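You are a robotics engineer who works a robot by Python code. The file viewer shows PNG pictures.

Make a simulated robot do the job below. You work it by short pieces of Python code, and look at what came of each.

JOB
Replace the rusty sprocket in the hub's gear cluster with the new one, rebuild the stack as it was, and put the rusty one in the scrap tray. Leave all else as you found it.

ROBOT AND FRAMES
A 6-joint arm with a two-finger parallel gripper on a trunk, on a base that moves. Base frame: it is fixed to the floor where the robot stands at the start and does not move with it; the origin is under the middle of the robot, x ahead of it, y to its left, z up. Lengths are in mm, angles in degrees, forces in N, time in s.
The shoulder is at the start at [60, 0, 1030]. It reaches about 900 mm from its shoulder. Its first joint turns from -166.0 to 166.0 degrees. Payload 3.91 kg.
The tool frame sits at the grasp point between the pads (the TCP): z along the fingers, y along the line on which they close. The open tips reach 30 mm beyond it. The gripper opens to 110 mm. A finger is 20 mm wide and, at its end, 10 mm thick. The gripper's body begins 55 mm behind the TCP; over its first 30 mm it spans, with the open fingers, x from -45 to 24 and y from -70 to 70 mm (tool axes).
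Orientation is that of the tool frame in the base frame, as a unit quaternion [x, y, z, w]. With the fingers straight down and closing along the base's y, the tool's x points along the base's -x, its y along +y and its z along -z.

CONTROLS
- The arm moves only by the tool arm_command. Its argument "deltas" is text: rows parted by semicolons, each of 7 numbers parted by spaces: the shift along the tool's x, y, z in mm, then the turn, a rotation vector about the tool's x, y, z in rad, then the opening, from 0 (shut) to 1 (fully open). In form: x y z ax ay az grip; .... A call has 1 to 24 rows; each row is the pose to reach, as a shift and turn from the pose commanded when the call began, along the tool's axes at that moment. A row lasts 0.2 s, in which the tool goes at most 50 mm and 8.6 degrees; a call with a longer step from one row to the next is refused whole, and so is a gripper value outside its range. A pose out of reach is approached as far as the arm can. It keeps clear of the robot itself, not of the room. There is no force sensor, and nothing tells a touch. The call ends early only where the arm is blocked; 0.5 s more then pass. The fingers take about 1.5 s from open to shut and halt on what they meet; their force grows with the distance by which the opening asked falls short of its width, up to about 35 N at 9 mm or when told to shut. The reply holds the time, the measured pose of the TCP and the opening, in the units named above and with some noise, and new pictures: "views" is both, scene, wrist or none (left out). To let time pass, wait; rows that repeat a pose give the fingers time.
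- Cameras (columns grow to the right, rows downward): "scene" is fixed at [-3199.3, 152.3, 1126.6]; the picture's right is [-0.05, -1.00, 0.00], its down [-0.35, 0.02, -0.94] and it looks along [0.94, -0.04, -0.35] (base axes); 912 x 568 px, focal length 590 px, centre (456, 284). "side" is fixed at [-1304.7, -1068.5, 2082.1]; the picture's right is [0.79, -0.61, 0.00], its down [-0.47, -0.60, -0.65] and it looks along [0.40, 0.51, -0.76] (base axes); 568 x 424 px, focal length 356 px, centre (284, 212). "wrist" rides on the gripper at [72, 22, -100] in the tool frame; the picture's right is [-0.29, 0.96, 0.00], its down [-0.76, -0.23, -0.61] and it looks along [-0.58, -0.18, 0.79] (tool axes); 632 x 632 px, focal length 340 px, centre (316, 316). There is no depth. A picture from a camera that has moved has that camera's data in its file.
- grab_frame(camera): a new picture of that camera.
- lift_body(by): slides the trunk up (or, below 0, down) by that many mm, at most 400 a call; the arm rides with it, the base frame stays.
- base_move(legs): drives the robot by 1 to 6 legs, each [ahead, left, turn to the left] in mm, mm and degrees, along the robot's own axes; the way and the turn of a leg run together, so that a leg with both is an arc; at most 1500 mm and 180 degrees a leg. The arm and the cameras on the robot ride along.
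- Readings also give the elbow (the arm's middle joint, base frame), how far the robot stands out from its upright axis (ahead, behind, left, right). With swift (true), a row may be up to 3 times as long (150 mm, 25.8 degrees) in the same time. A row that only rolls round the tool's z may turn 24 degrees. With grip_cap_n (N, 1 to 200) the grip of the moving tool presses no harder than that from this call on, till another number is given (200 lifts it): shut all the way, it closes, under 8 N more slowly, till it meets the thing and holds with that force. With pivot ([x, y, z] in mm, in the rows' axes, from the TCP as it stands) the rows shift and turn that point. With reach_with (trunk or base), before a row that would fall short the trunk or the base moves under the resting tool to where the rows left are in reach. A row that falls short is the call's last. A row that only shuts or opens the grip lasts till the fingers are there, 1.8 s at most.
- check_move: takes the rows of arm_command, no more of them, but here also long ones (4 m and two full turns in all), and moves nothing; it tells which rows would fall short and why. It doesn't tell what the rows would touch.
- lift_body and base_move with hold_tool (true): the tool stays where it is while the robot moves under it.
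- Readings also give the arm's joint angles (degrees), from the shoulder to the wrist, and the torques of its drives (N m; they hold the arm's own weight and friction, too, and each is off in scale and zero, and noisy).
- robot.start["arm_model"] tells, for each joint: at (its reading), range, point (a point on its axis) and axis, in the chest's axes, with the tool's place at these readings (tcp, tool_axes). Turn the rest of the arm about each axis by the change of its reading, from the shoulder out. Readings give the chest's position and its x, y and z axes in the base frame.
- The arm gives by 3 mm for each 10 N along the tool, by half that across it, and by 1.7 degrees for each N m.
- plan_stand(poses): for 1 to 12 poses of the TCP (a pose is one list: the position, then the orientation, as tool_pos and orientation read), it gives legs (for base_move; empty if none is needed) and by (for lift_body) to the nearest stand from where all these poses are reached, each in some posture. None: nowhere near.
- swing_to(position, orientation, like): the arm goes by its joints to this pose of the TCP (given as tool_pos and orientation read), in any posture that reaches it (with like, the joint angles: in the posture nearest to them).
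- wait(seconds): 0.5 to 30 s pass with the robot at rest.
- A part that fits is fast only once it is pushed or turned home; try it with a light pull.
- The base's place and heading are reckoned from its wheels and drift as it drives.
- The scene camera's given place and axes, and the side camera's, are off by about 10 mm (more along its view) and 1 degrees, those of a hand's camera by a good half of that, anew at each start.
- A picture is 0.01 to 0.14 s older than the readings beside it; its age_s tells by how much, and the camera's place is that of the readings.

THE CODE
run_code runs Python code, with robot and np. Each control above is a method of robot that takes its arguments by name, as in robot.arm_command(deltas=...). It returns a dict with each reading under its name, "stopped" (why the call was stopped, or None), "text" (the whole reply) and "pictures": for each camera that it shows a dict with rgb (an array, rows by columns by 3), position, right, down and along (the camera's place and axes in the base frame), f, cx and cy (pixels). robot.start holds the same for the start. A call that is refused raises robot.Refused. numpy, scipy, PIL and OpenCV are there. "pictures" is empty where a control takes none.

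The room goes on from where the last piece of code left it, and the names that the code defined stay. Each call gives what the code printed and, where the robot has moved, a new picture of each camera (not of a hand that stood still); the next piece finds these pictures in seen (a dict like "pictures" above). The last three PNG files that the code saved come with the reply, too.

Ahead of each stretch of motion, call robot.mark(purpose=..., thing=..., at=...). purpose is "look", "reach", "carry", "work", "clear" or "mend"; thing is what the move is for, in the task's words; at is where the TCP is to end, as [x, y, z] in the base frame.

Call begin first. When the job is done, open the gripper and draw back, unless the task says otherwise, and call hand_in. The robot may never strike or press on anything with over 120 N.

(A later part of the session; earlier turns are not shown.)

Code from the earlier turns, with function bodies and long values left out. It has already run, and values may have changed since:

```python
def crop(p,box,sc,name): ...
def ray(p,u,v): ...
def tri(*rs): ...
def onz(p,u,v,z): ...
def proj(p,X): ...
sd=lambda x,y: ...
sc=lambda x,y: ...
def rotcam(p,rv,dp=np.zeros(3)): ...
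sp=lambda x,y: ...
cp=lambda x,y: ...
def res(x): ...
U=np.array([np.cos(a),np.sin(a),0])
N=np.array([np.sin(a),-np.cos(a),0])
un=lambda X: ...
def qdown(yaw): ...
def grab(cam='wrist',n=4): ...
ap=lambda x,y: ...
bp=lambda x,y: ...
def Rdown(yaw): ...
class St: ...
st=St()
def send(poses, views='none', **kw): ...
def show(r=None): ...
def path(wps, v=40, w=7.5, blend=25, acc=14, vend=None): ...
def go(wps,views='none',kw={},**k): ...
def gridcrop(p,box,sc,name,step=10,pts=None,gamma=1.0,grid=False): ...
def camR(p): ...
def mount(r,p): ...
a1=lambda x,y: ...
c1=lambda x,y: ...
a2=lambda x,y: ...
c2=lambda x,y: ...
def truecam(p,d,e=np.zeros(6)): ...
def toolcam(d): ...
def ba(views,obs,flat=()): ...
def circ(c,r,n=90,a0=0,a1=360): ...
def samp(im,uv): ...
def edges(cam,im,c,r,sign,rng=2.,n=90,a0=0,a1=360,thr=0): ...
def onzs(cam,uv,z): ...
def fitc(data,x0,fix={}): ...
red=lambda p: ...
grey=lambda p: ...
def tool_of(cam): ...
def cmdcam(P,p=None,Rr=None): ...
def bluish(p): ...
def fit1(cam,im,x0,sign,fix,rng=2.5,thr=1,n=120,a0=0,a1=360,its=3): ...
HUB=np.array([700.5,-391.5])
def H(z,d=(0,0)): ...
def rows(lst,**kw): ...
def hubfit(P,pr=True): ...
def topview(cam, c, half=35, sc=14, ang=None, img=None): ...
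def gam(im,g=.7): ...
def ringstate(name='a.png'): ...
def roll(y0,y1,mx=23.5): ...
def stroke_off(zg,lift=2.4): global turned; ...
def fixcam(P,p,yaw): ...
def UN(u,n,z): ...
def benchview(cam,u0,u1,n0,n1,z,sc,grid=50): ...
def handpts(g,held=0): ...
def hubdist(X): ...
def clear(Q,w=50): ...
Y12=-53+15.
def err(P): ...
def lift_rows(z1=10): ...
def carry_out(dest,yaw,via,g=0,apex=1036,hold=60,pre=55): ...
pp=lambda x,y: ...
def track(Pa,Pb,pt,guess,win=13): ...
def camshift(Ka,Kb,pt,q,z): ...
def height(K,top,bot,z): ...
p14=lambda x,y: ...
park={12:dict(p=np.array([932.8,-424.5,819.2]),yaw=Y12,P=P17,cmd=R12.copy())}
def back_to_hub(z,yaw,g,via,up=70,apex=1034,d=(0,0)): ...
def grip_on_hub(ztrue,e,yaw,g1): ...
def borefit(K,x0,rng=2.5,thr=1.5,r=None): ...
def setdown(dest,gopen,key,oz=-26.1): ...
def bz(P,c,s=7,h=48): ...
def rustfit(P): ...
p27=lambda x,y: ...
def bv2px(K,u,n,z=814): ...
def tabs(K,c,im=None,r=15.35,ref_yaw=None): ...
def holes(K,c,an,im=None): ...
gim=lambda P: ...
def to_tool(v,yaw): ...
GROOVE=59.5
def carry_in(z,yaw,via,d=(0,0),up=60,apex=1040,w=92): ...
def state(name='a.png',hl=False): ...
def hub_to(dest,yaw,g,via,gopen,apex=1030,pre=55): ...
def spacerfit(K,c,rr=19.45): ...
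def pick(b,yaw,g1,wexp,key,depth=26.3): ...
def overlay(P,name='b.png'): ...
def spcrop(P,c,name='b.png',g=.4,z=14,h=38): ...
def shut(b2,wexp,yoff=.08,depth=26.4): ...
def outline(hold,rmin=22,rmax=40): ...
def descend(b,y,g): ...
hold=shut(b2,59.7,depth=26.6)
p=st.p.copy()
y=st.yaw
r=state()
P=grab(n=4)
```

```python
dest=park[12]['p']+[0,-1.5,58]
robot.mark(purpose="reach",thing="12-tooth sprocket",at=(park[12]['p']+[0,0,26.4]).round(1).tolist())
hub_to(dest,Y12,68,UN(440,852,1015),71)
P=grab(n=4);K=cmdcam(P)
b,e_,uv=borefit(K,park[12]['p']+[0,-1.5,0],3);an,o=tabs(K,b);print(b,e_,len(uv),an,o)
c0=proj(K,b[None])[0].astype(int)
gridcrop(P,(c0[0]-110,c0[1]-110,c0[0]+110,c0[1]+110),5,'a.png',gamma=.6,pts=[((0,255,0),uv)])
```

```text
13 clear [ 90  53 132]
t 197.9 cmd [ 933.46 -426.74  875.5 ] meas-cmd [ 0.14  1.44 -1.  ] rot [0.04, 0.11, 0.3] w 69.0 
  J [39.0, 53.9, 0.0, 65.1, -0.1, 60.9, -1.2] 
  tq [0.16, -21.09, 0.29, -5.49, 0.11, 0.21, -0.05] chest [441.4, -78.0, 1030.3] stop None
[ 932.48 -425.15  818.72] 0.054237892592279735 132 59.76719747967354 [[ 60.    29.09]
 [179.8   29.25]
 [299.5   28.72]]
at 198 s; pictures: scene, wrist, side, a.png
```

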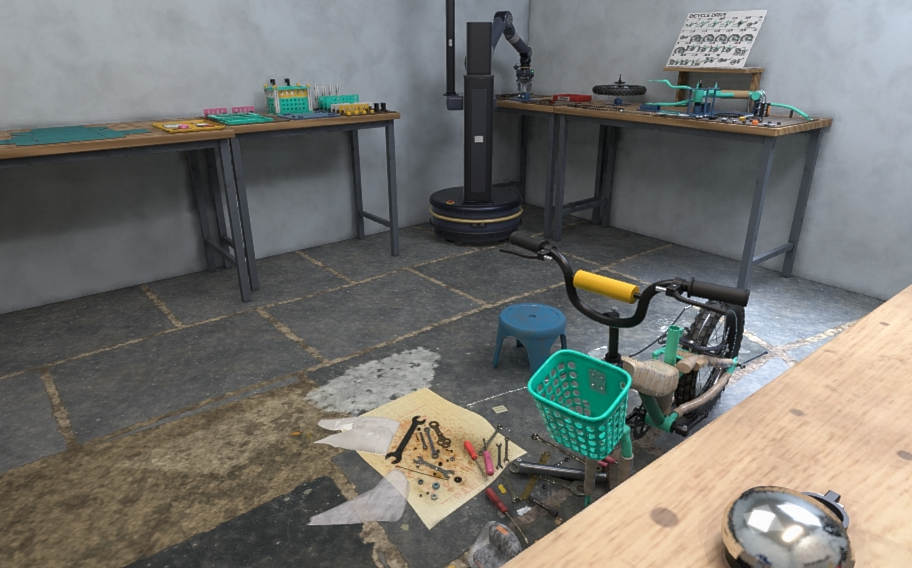

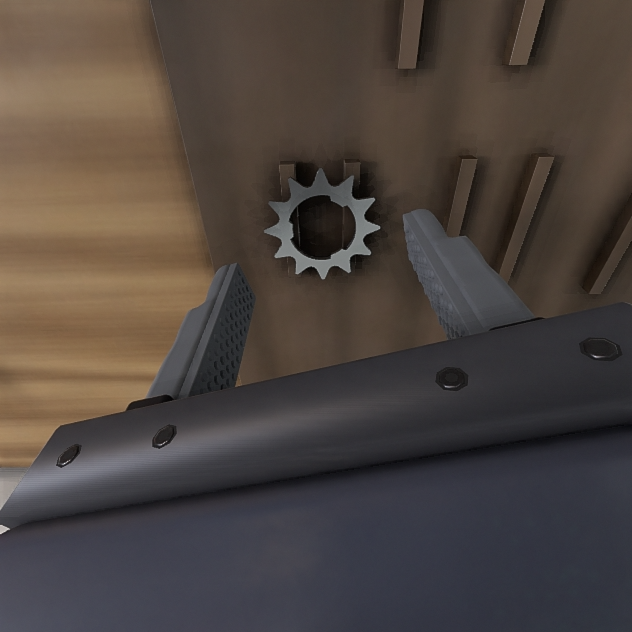

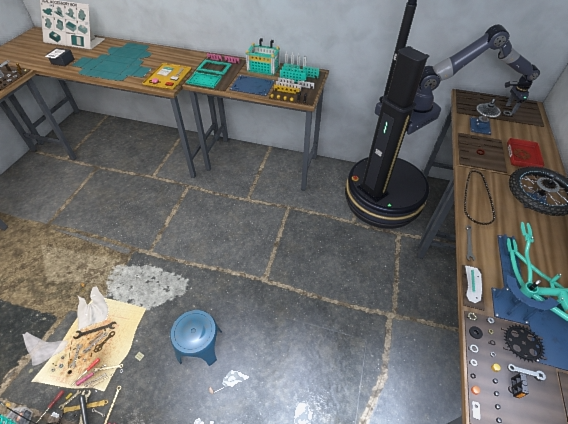

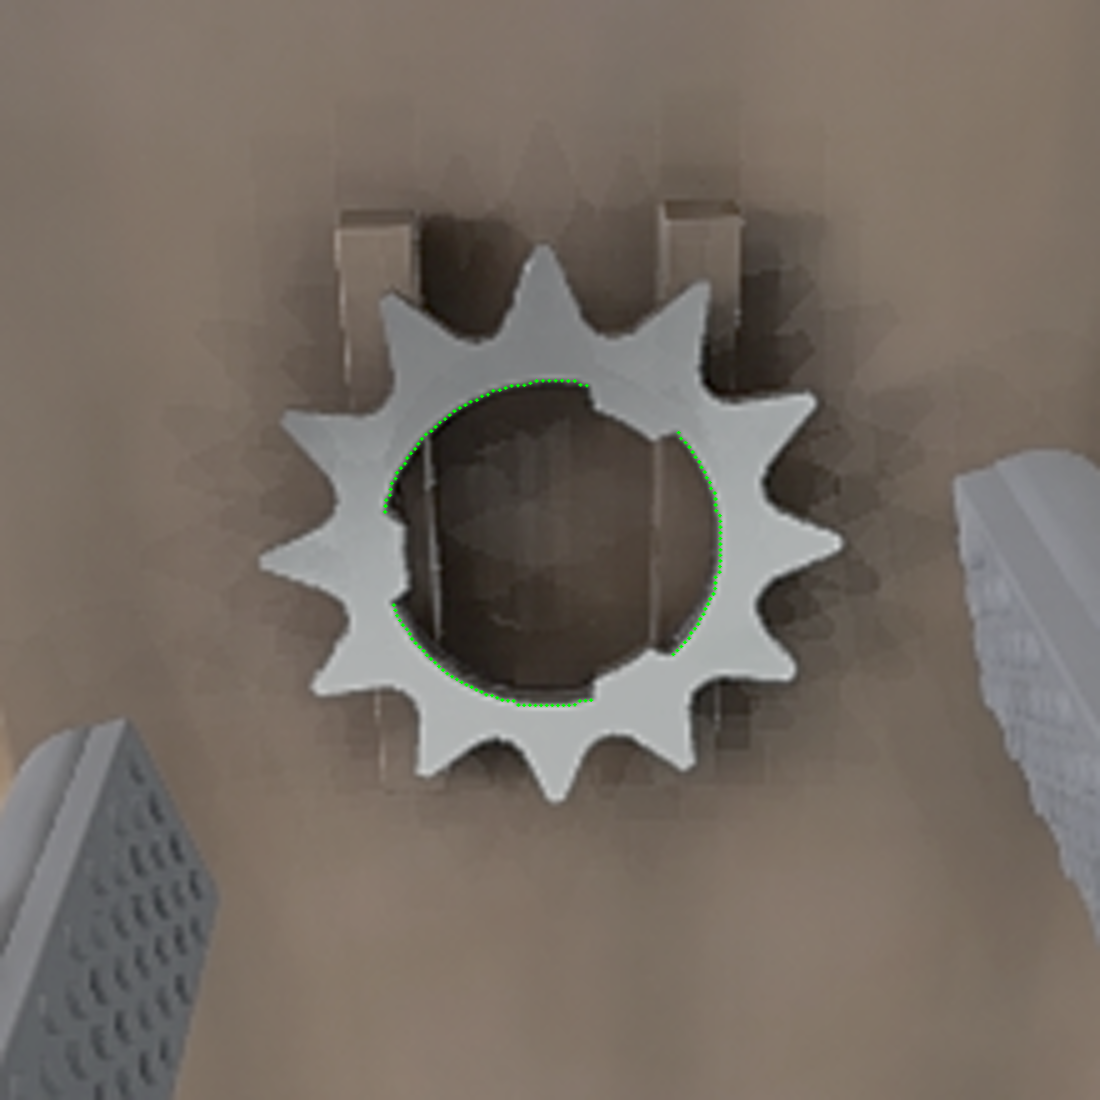

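```python
b2=descend(b-[0,0,.4],Y12,60)
hold=shut(b2,51.9,depth=26.6)
```

```text
t 199.4 cmd [ 932.48 -425.15  844.82] meas-cmd [0.62 0.85 0.18] rot [-0.03, 0.25, 0.3] w 64.8 
  J [38.9, 56.6, 0.0, 65.9, -0.1, 57.6, -1.0] 
  tq [-0.32, -20.89, 0.16, -5.58, 0.04, 0.24, -0.03] chest [441.4, -78.1, 1030.3] stop None
[ 932.3  -425.1   818.08] [ 0.17 -0.08 26.75] 0.05379763234621926 132 59.630689389127404
t 200.5 cmd [ 932.38 -425.27  844.68] meas-cmd [ 0.22 -0.23 -0.68] rot [0.11, -0.04, 0.19] w 51.7 
  J [39.1, 56.5, 0.0, 66.2, 0.2, 57.2, -1.3] 
  tq [0.46, -21.2, 0.14, -5.4, 0.12, 0.18, -0.07] chest [441.4, -78.1, 1030.3] stop None
in hand [-0.09  0.08 26.16] 0.049 moved [ 0.21 -0.16  0.44] an 59.85077624626941 w 51.7
at 201 s; pictures: scene, wrist, side, a.png
```

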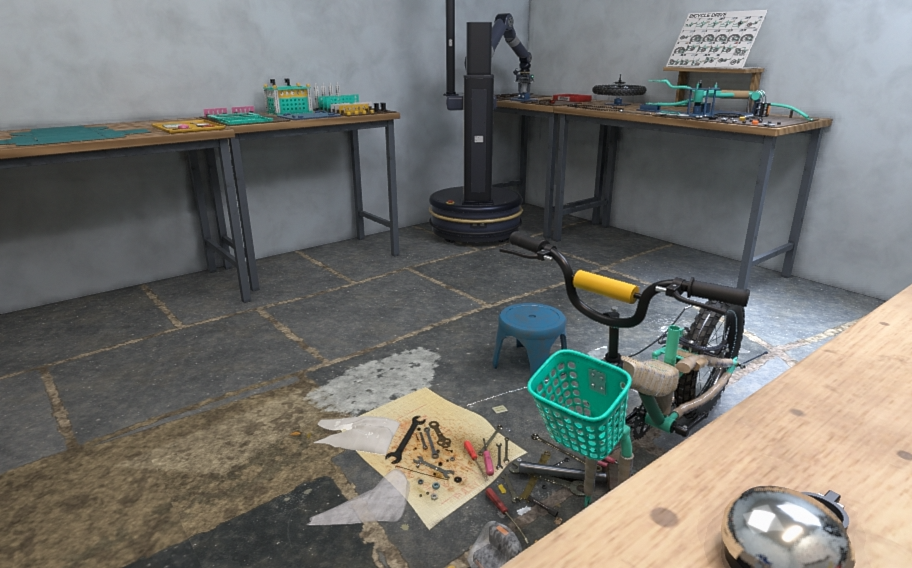

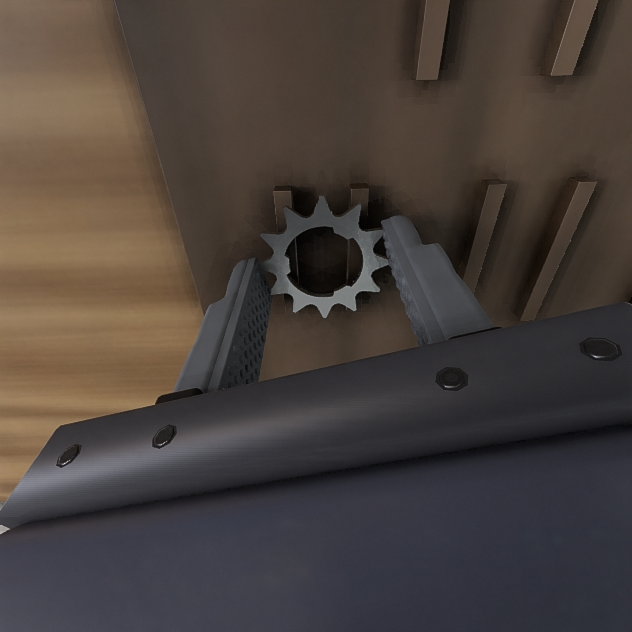

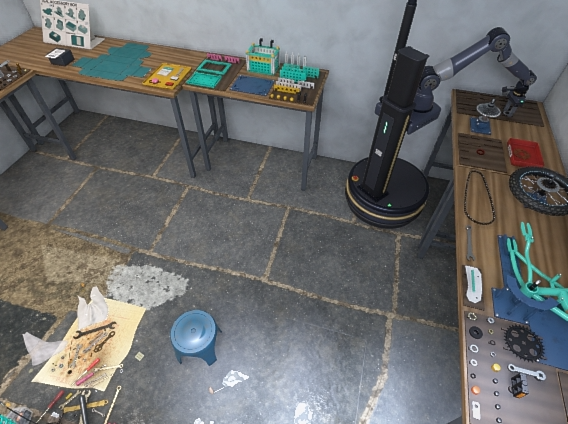

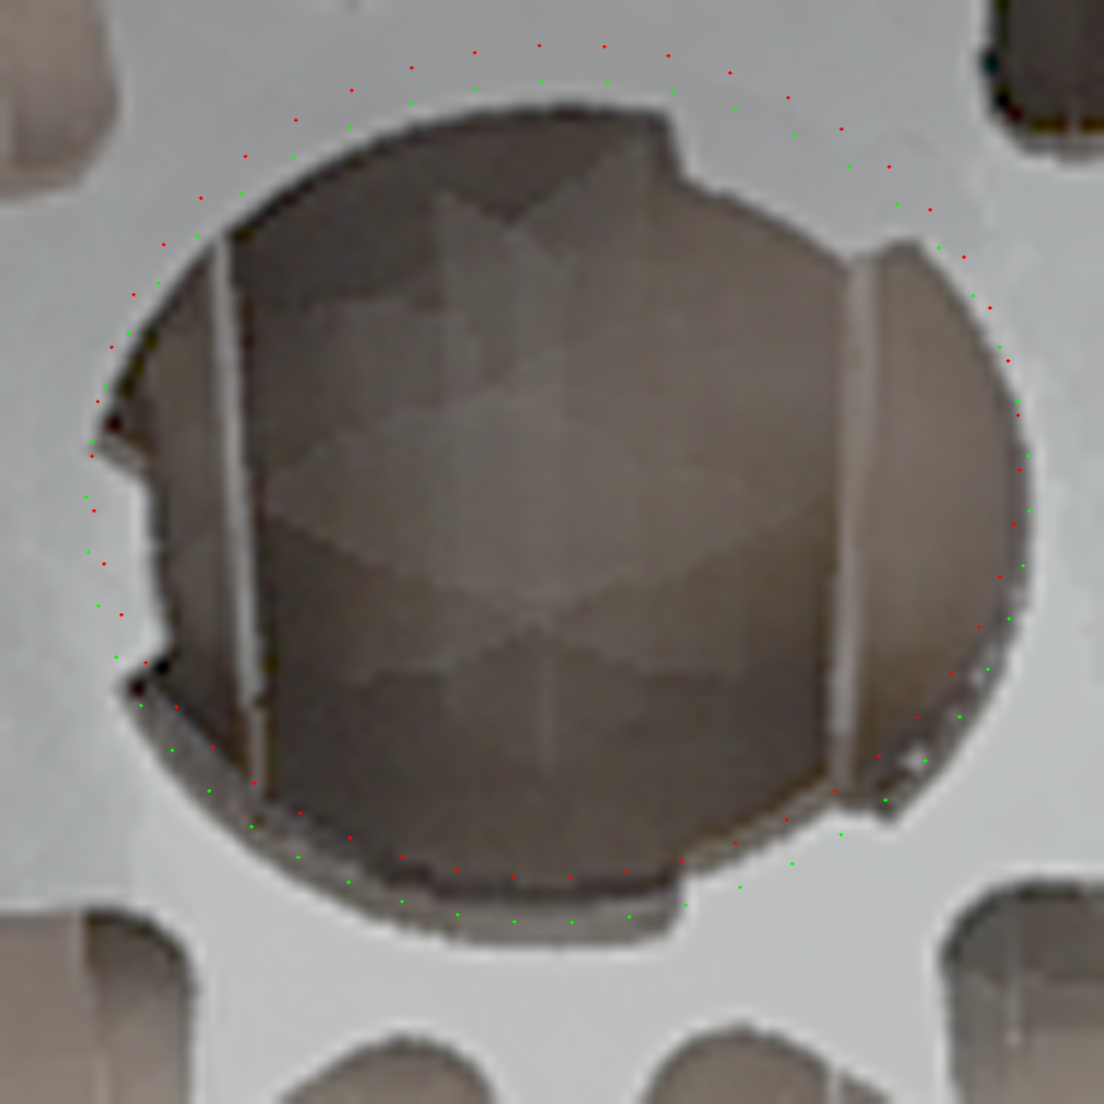

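```python
robot.mark(purpose="carry",thing="12-tooth sprocket with its spacer",at=H(972).round(1).tolist())
E0=np.array([1.6,-.5])
YI=GROOVE-hold['an'];d=E0-Rdown(YI).apply(hold['o'])[:2];print(YI,d)
carry_in(988.0,YI,UN(440,852,1015),d=d,up=70,w=68)
r=state();P=r[0]
spcrop(P,st.p+st.R.apply(hold['o']),'b.png',h=46,z=12,g=.6)
```

```text
-38.35077624626942 [ 1.48 -0.51]
15 clear [ 82  31 132]
[[  59.8    -8.68 1031.03]
 [  25.29   -3.85 1036.34]
 [   1.53   -0.51 1027.66]
 [   1.48   -0.51 1005.63]
 [   1.48   -0.51  992.41]
 [   1.48   -0.51  988.  ]]
t 204.5 cmd [ 701.98 -392.01  988.  ] meas-cmd [-1.18 -1.69  0.7 ] rot [0.04, 0.11, 0.18] w 51.7 
  J [57.8, 19.9, 0.0, 99.3, -0.1, 60.9, -19.4] 
  tq [0.27, -10.93, 0.12, -6.02, 0.09, 0.09, -0.04] chest [440.4, -77.3, 1030.0] stop None
disc [ 702.33 -391.58  914.62   63.19] 0.07 100
part minus hub [-0.23 -0.42] top z 962.52 e [ 1.83 -0.08 -0.68]
at 204 s; pictures: scene, wrist, side, a.png, b.png
```

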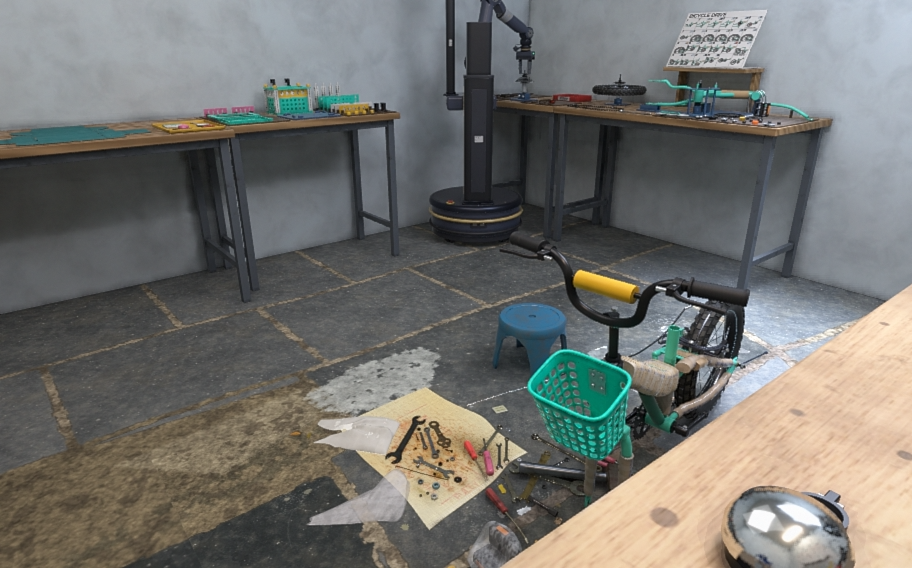

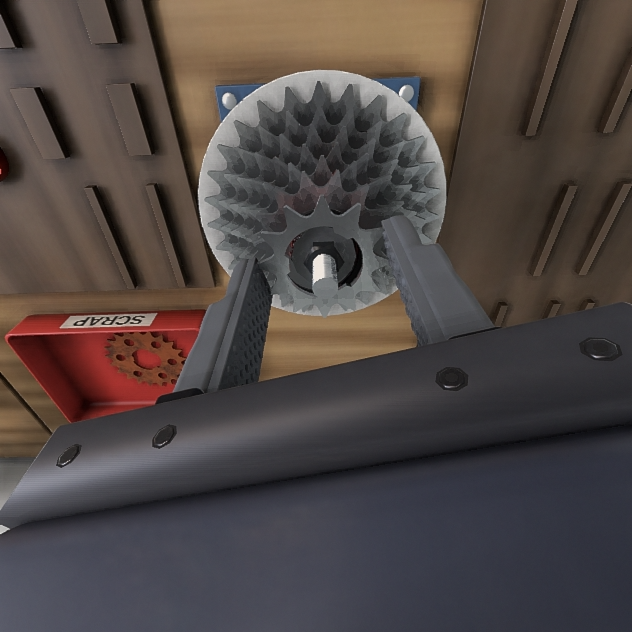

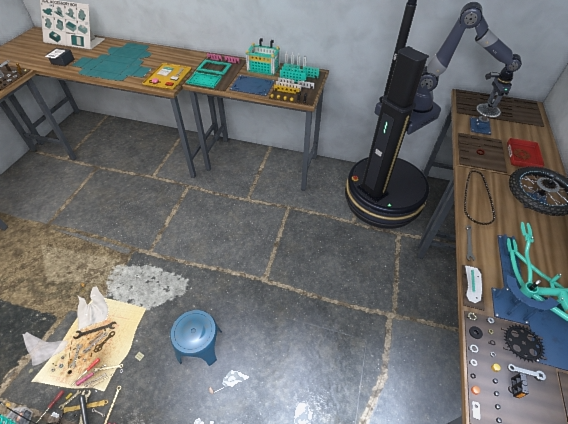

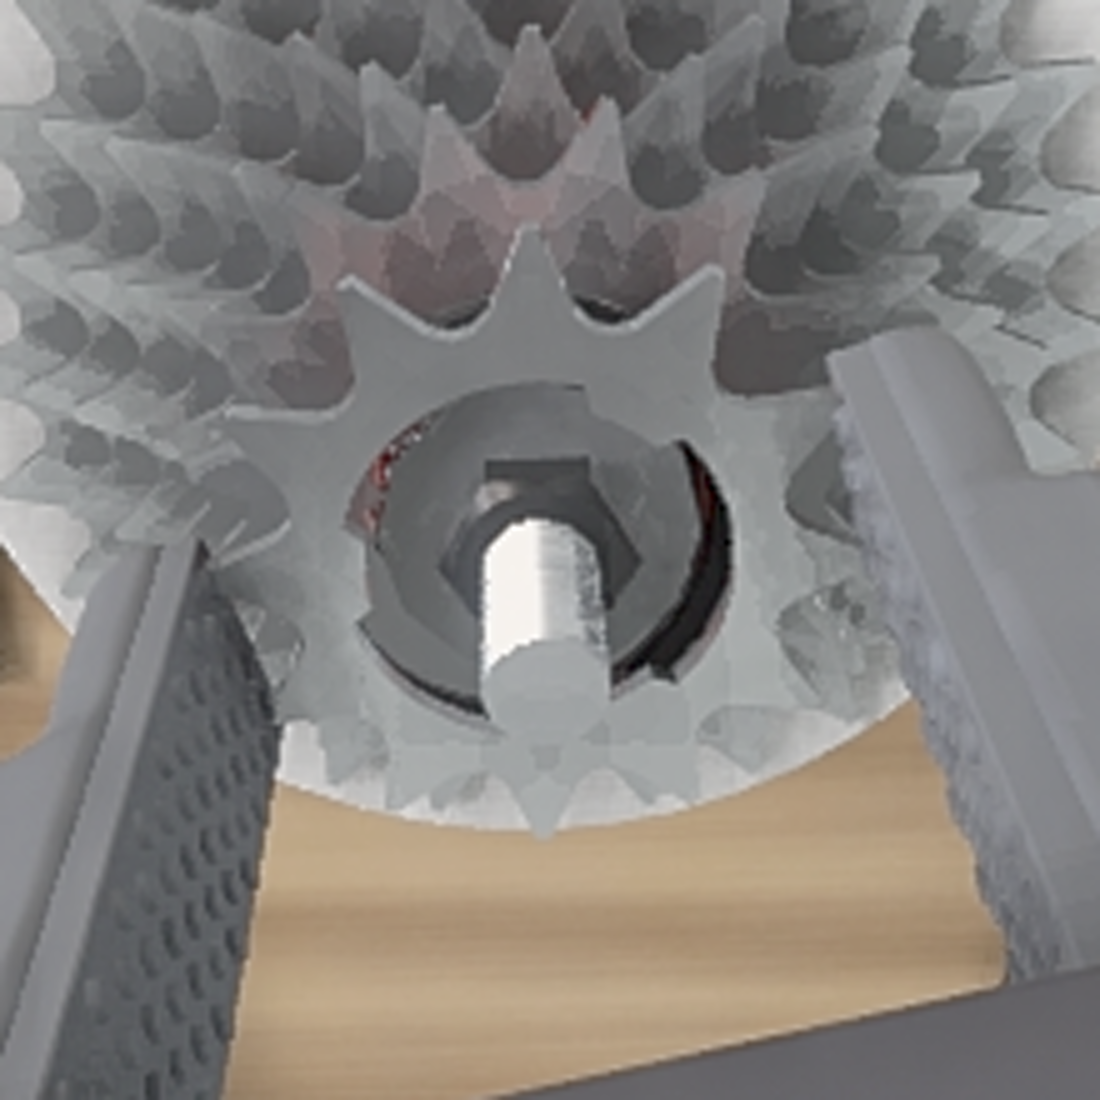

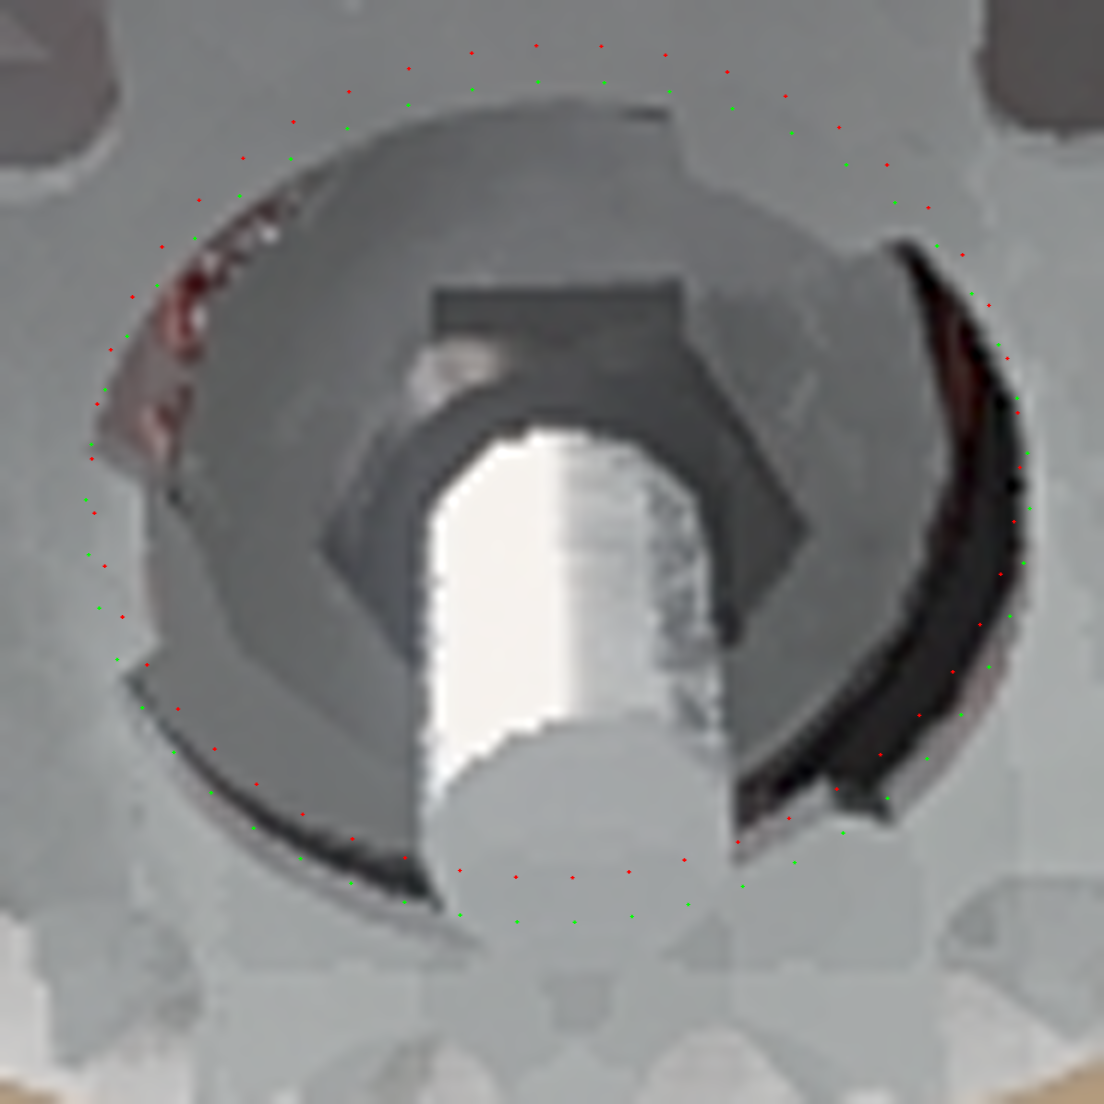

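```python
P=grab(n=8);K=cmdcam(P);e=err(P);c=st.p+st.R.apply(hold['o']);hc=np.r_[HUB,0]+e
c0=proj(K,c[None])[0].astype(int);h=66
gridcrop(P,(c0[0]-h,c0[1]-h,c0[0]+h,c0[1]+h),9,'a.png',gamma=.4)
gridcrop(P,(c0[0]-h,c0[1]-h,c0[0]+h,c0[1]+h),9,'b.png',gamma=.5,pts=[((0,255,0),proj(K,circ(hc+[0,0,946.4],15.6,72))),((255,0,0),proj(K,circ(hc+[0,0,954.5],14,72))),((0,128,255),proj(K,circ(hc+[0,0,945],19.5,72))),((255,255,0),proj(K,circ(c-[0,0,4.8],19.5,72))),((255,0,255),proj(K,circ(c-[0,0,4.8],16.3,72)))])
```

```text
disc [ 702.33 -391.59  914.62   63.19] 0.07 100
at 204 s; pictures: a.png, b.png
```

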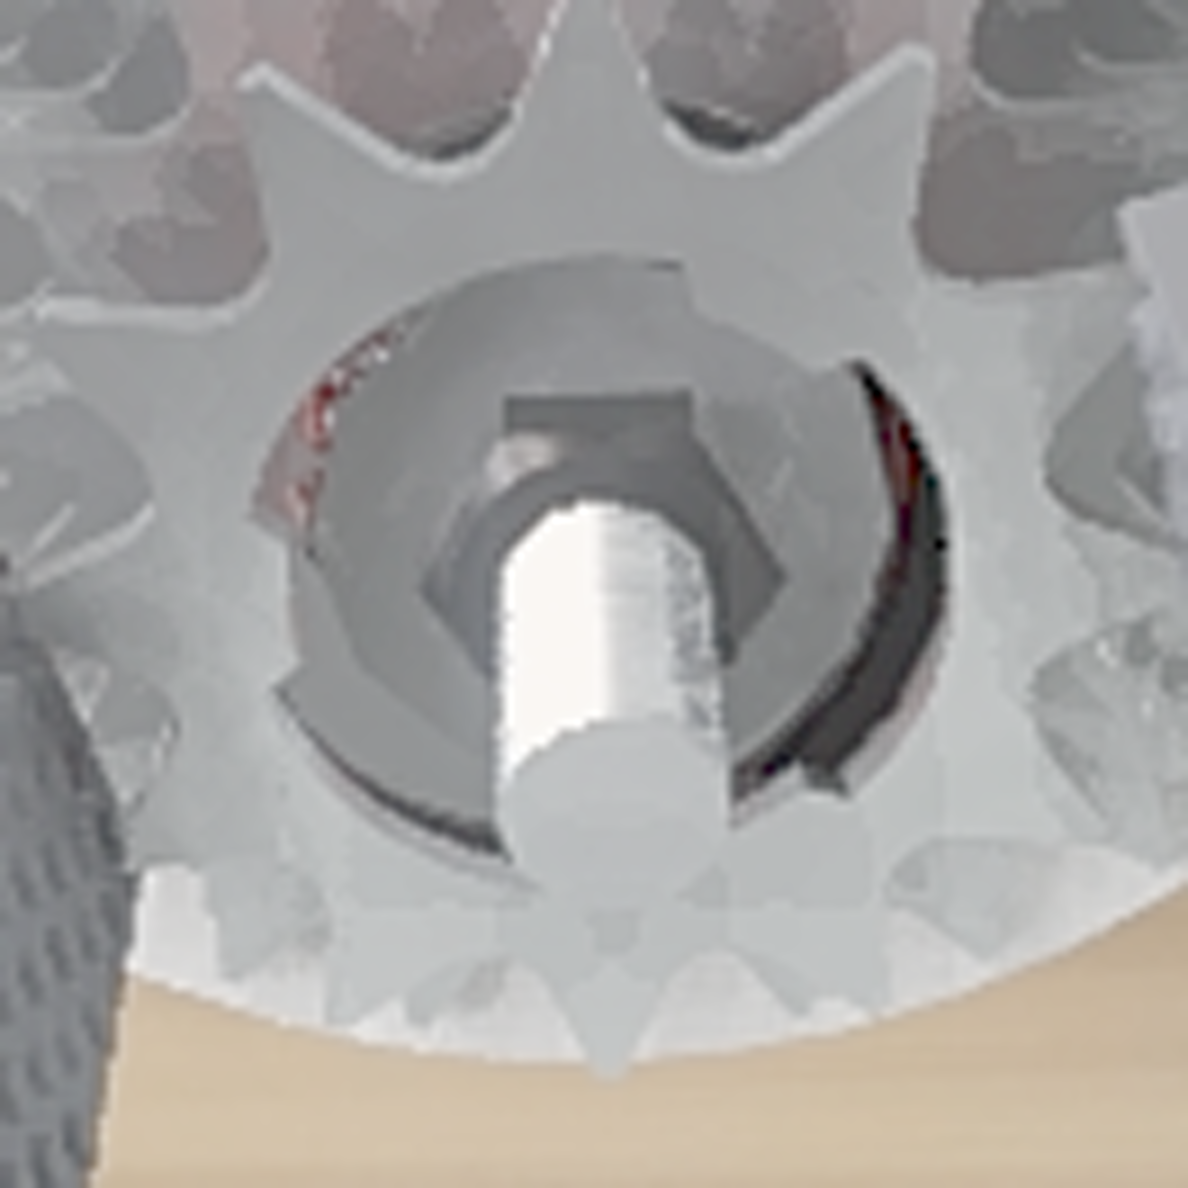

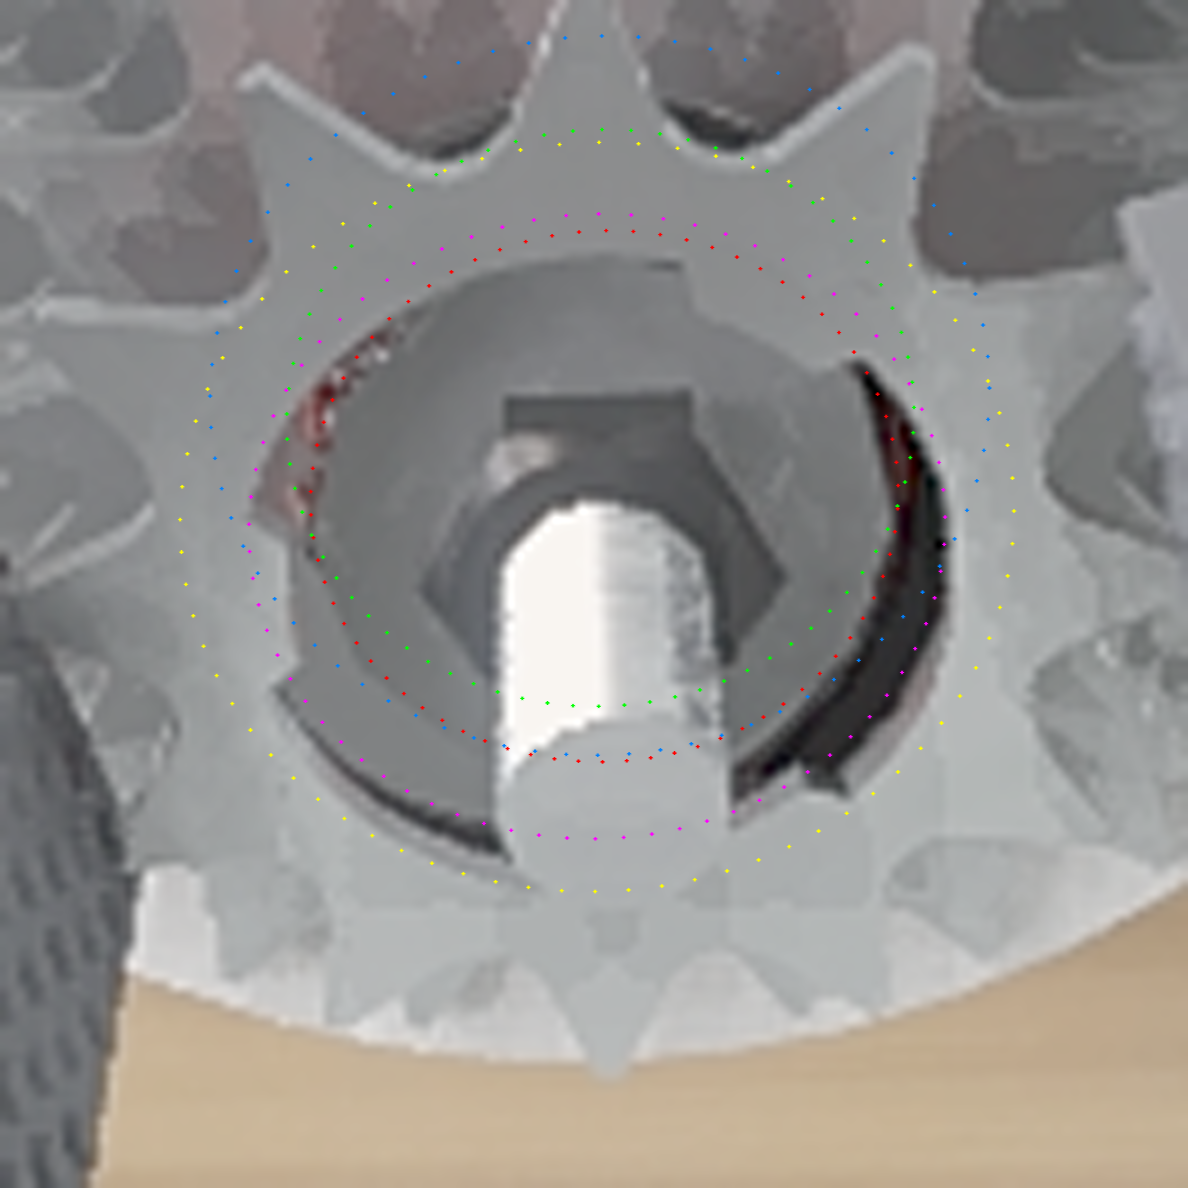

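```python
from scipy.optimize import least_squares
from scipy.ndimage import gaussian_filter1d
def spedge(P,c,angs,z=-4.8,r0=11.5,r1=17.5):
    K=cmdcam(P);im=grey(K);out=[]
    for a in angs:
        dv=np.cos(np.radians(a))*U+np.sin(np.radians(a))*N;dv=np.r_[dv[:2],0]
        rr=np.arange(r0,r1,.05);X=c+[0,0,z]+rr[:,None]*dv
        v=gaussian_filter1d(samp(im,proj(K,X)),2);g=np.gradient(v);i=np.argmin(g)
        out.append((a,rr[i],g[i]*20,*X[i]))
    return np.array(out)
print(U,N)
E=spedge(P,c,list(range(0,66,5))+list(range(112,156,5)))
print(E[:,:3].round(2))
X=E[:,3:5]
for fr in (True,False):
    f=least_squares(lambda q:np.linalg.norm(X-q[:2],axis=1)-(16.3 if fr else q[2]),[*c[:2],16.3],loss='soft_l1',f_scale=.1)
    dd=f.x[:2]-c[:2];print(f.x,dd,'u,n',dd@U[:2],dd@N[:2],f.fun.round(2))
spf=f.x
gridcrop(P,(c0[0]-h,c0[1]-h,c0[0]+h,c0[1]+h),9,'b.png',gamma=.5,pts=[((0,255,0),proj(K,E[:,3:])),((255,0,255),proj(K,circ(np.r_[spf[:2],c[2]-4.8],spf[2],72))),((255,255,0),proj(K,circ(np.r_[spf[:2],c[2]-4.8],19.5,72))),((0,128,255),proj(K,circ(np.r_[spf[:2],c[2]-1.8],spf[2],72)))])
```

```text
[0.8 0.6 0. ] [ 0.6 -0.8  0. ]
[[   0.     13.8  -109.27]
 [   5.     13.45  -87.71]
 [  10.     13.25  -84.29]
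 [  15.     13.5   -87.96]
 [  20.     13.35  -53.37]
 [  25.     13.6   -61.73]
 [  30.     13.3   -50.81]
 [  35.     13.2   -42.4 ]
 [  40.     13.3   -64.04]
 [  45.     13.35  -69.96]
 [  50.     13.45  -75.24]
 [  55.     13.65  -64.88]
 [  60.     13.75  -70.42]
 [  65.     14.65  -83.93]
 [ 112.     13.15  -99.25]
 [ 117.     11.65  -81.59]
 [ 122.     16.5   -48.85]
 [ 127.     16.8   -62.44]
 [ 132.     16.9   -67.6 ]
 [ 137.     16.95  -63.24]
 [ 142.     16.9   -52.74]
 [ 147.     16.8   -33.62]
 [ 152.     16.75  -35.05]]
[ 699.16 -392.27   16.3 ] [-2.94 -0.27] u,n -2.514470536465072 -1.5558479879715867 [ 0.09 -0.15 -0.27  0.05 -0.04  0.24 -0.04 -0.15 -0.07 -0.06 -0.02  0.11
  0.11  0.9  -2.34 -4.05  0.45  0.49  0.33  0.12 -0.18 -0.53 -0.83]
[ 699.56 -392.52   15.92] [-2.54 -0.52] u,n -2.3361410829714218 -1.1133316479423712 [ 0.26 -0.02 -0.16  0.13  0.01  0.27 -0.04 -0.16 -0.1  -0.11 -0.08  0.03
  0.03  0.81 -2.36 -4.05  0.49  0.56  0.44  0.26 -0.   -0.31 -0.57]
at 204 s; pictures: b.png
```

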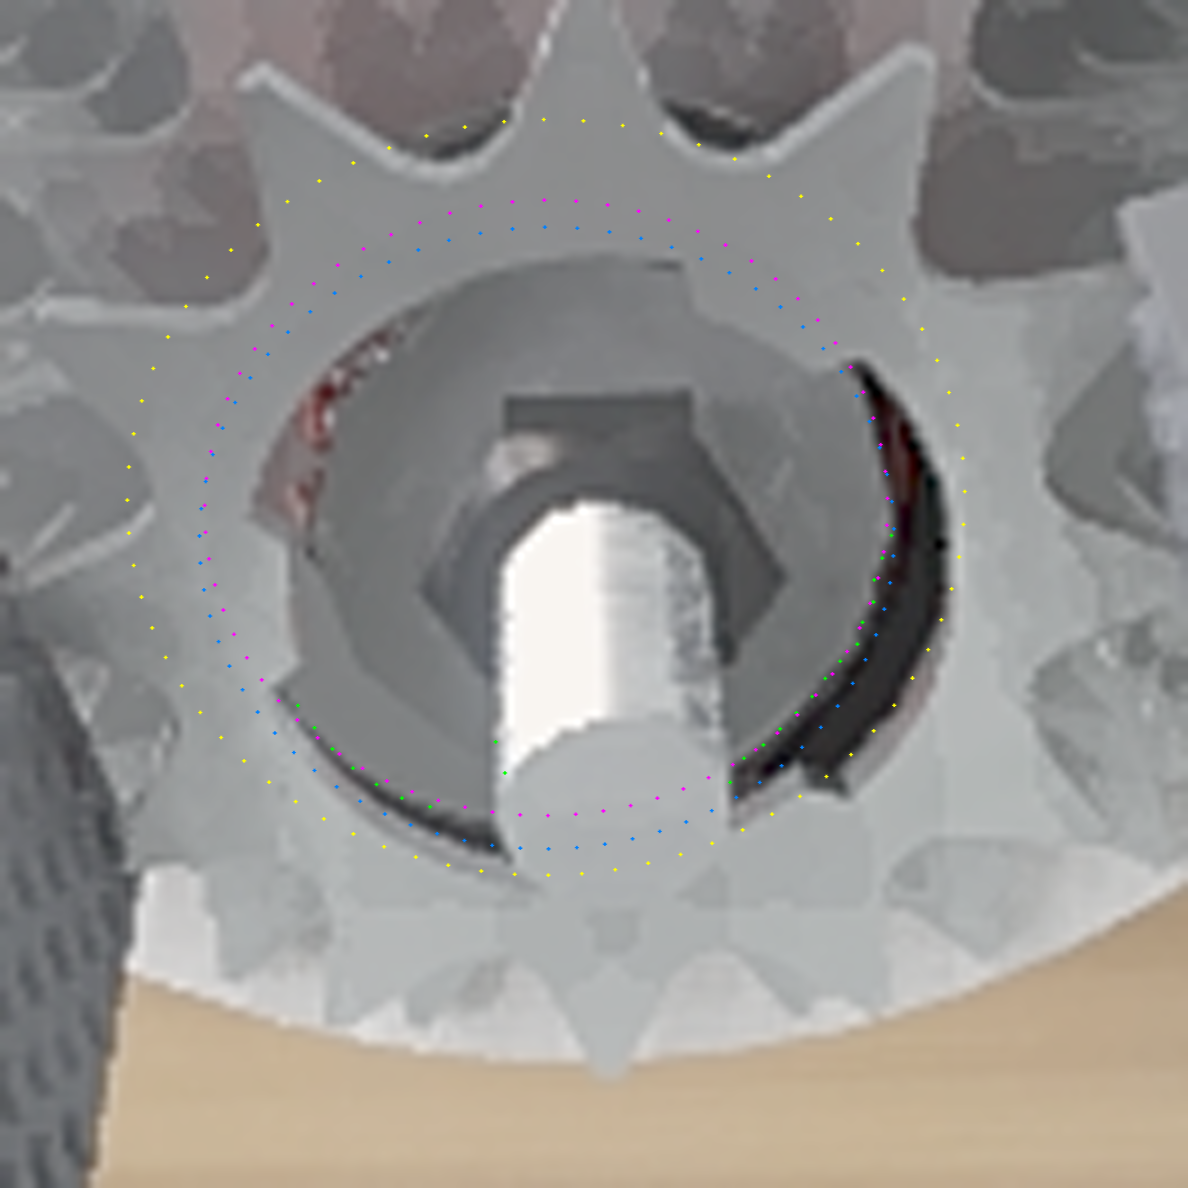

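```python
from PIL import Image
def enh(P,box,z,lo,hi,g=.6):
    a=P['rgb'][box[1]:box[3],box[0]:box[2]].astype(float);a=np.clip((a-lo)/(hi-lo),0,1)**g
    return Image.fromarray((a*255).astype(np.uint8)).resize(((box[2]-box[0])*z,(box[3]-box[1])*z),Image.BICUBIC)
box=(c0[0]-62,c0[1]-62,c0[0]+62,c0[1]+62)
enh(P,box,9,0,70,.7).save('a.png');enh(hold['P'],box,9,0,90,.7).save('b.png');enh(P,box,9,40,130,1).save('c.png')
```

```text
at 204 s; pictures: a.png, b.png, c.png
```

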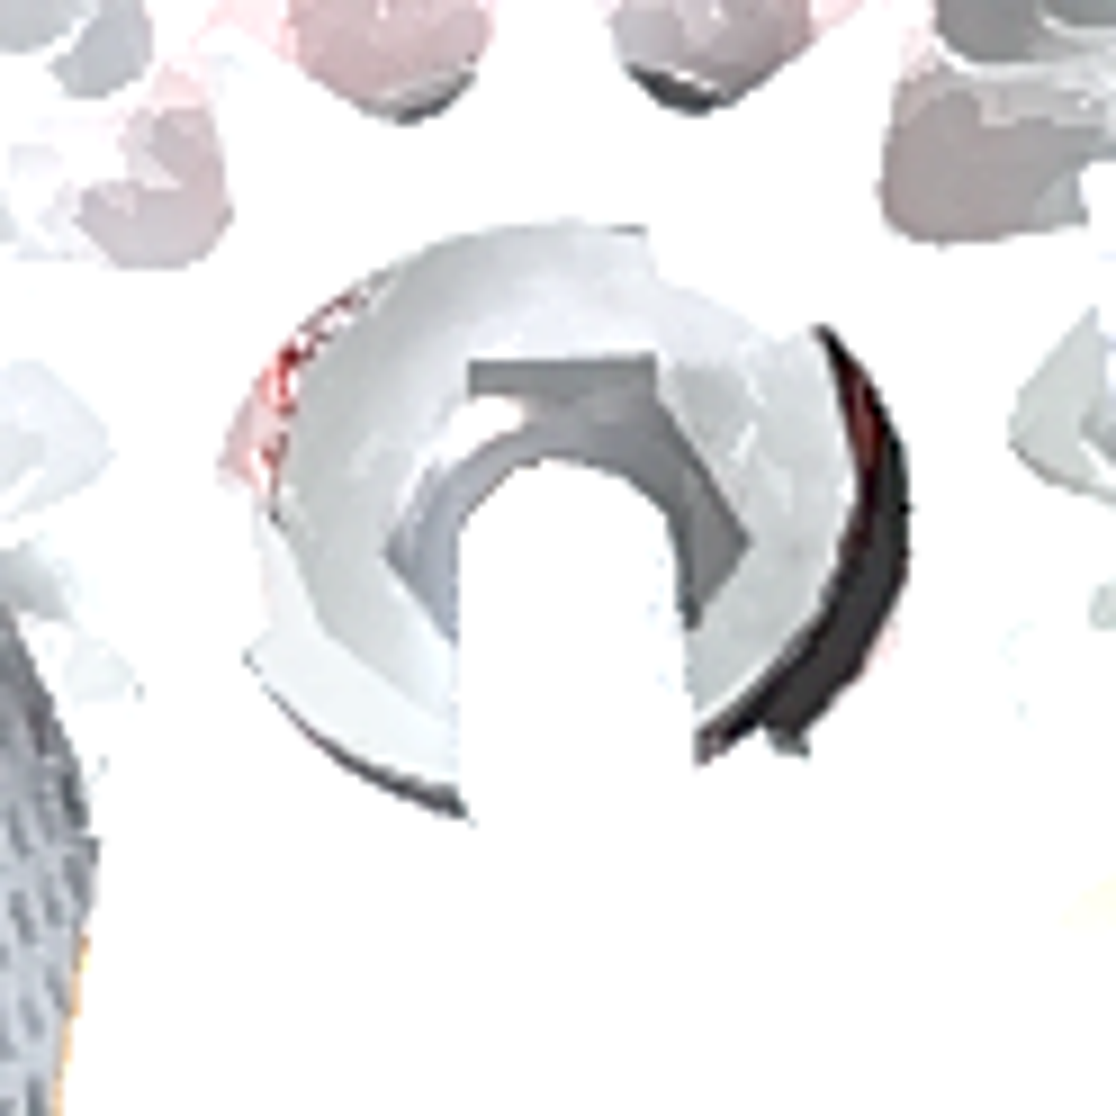

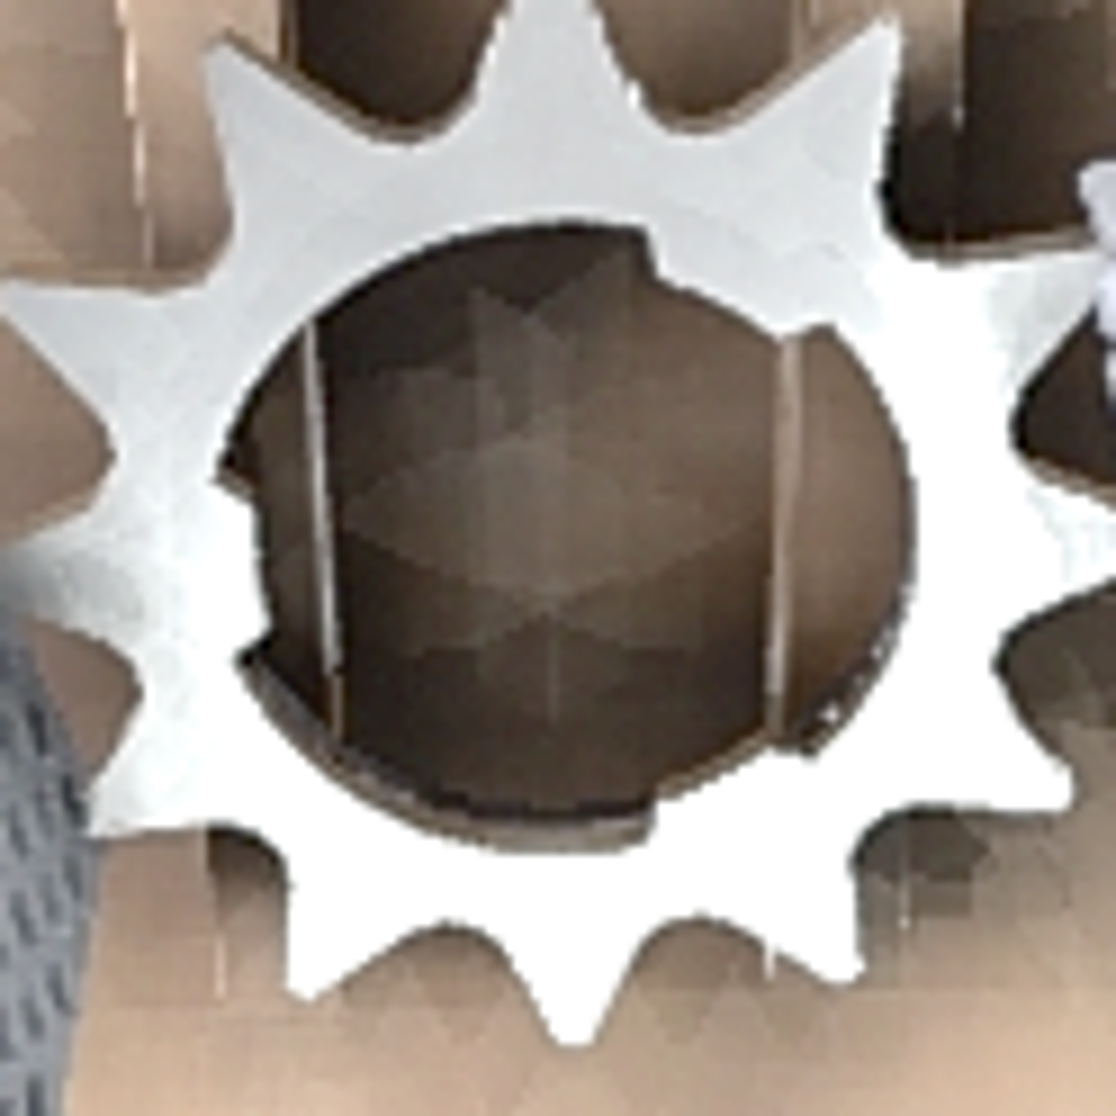

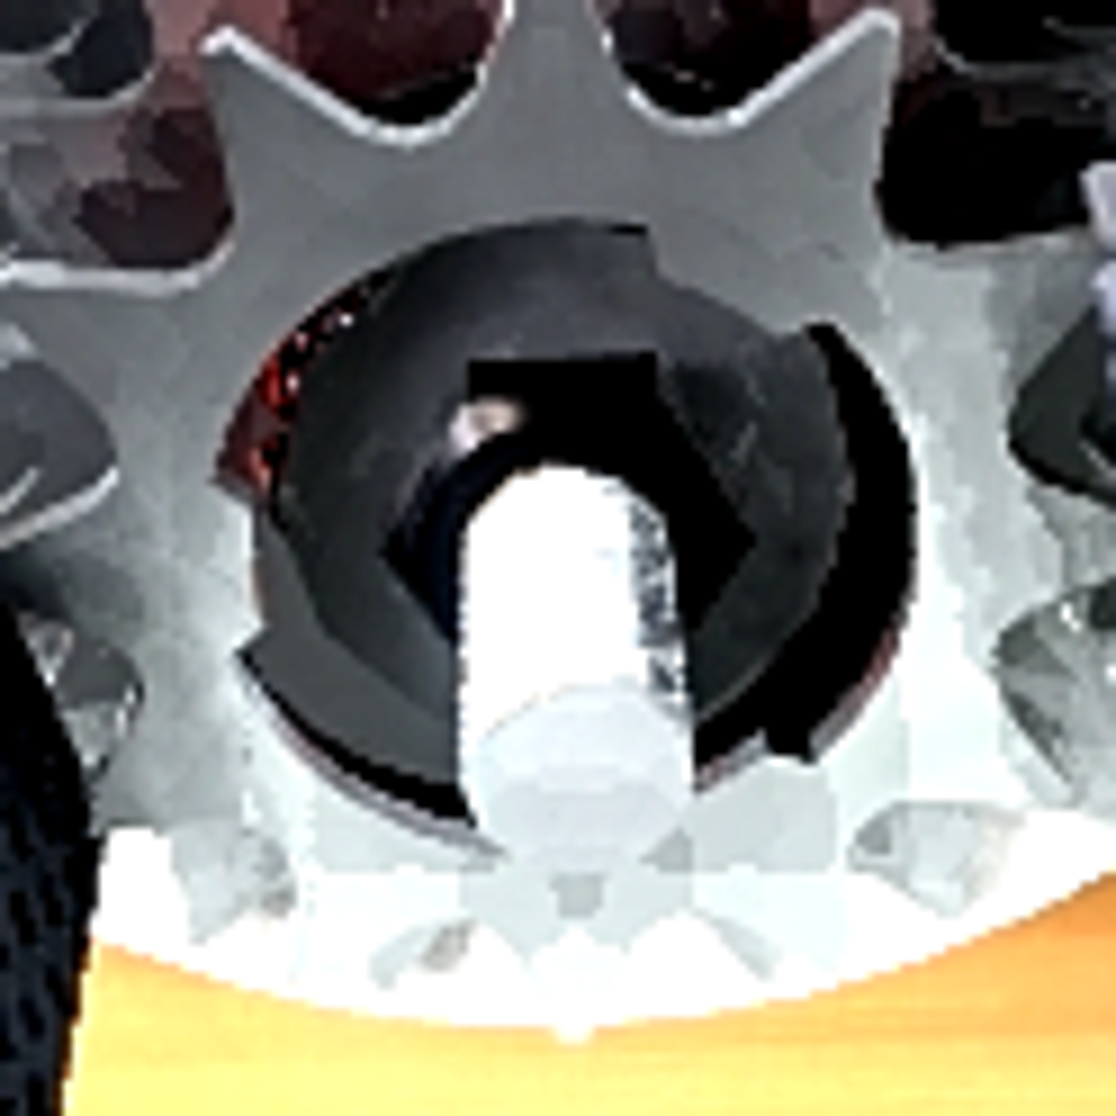

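```python
robot.mark(purpose="mend",thing="12-tooth sprocket's spacer",at=(st.p+[0,0,6]).round(1).tolist())
PA=P
p=st.p.copy();y=st.yaw
rows([(p+[0,0,2.5],y,0),(p+[0,0,6],y,0)])
P=grab(n=8);K=cmdcam(P);e=err(P);print(e)
enh(P,box,9,0,70,.7).save('a.png');enh(P,box,9,0,170,.6).save('b.png')
```

```text
t 205.1 cmd [ 701.98 -392.01  994.  ] meas-cmd [-1.18 -0.79 -0.5 ] rot [0.04, 0.11, 0.18] w 51.7 
  J [57.8, 19.3, 0.0, 98.7, -0.1, 62.0, -19.4] 
  tq [0.35, -11.03, 0.07, -5.94, 0.08, 0.21, -0.06] chest [440.4, -77.3, 1030.0] stop None
disc [ 702.15 -391.21  914.48   63.19] 0.08 98
[ 1.65  0.29 -0.82]
at 205 s; pictures: scene, wrist, side, a.png, b.png
```

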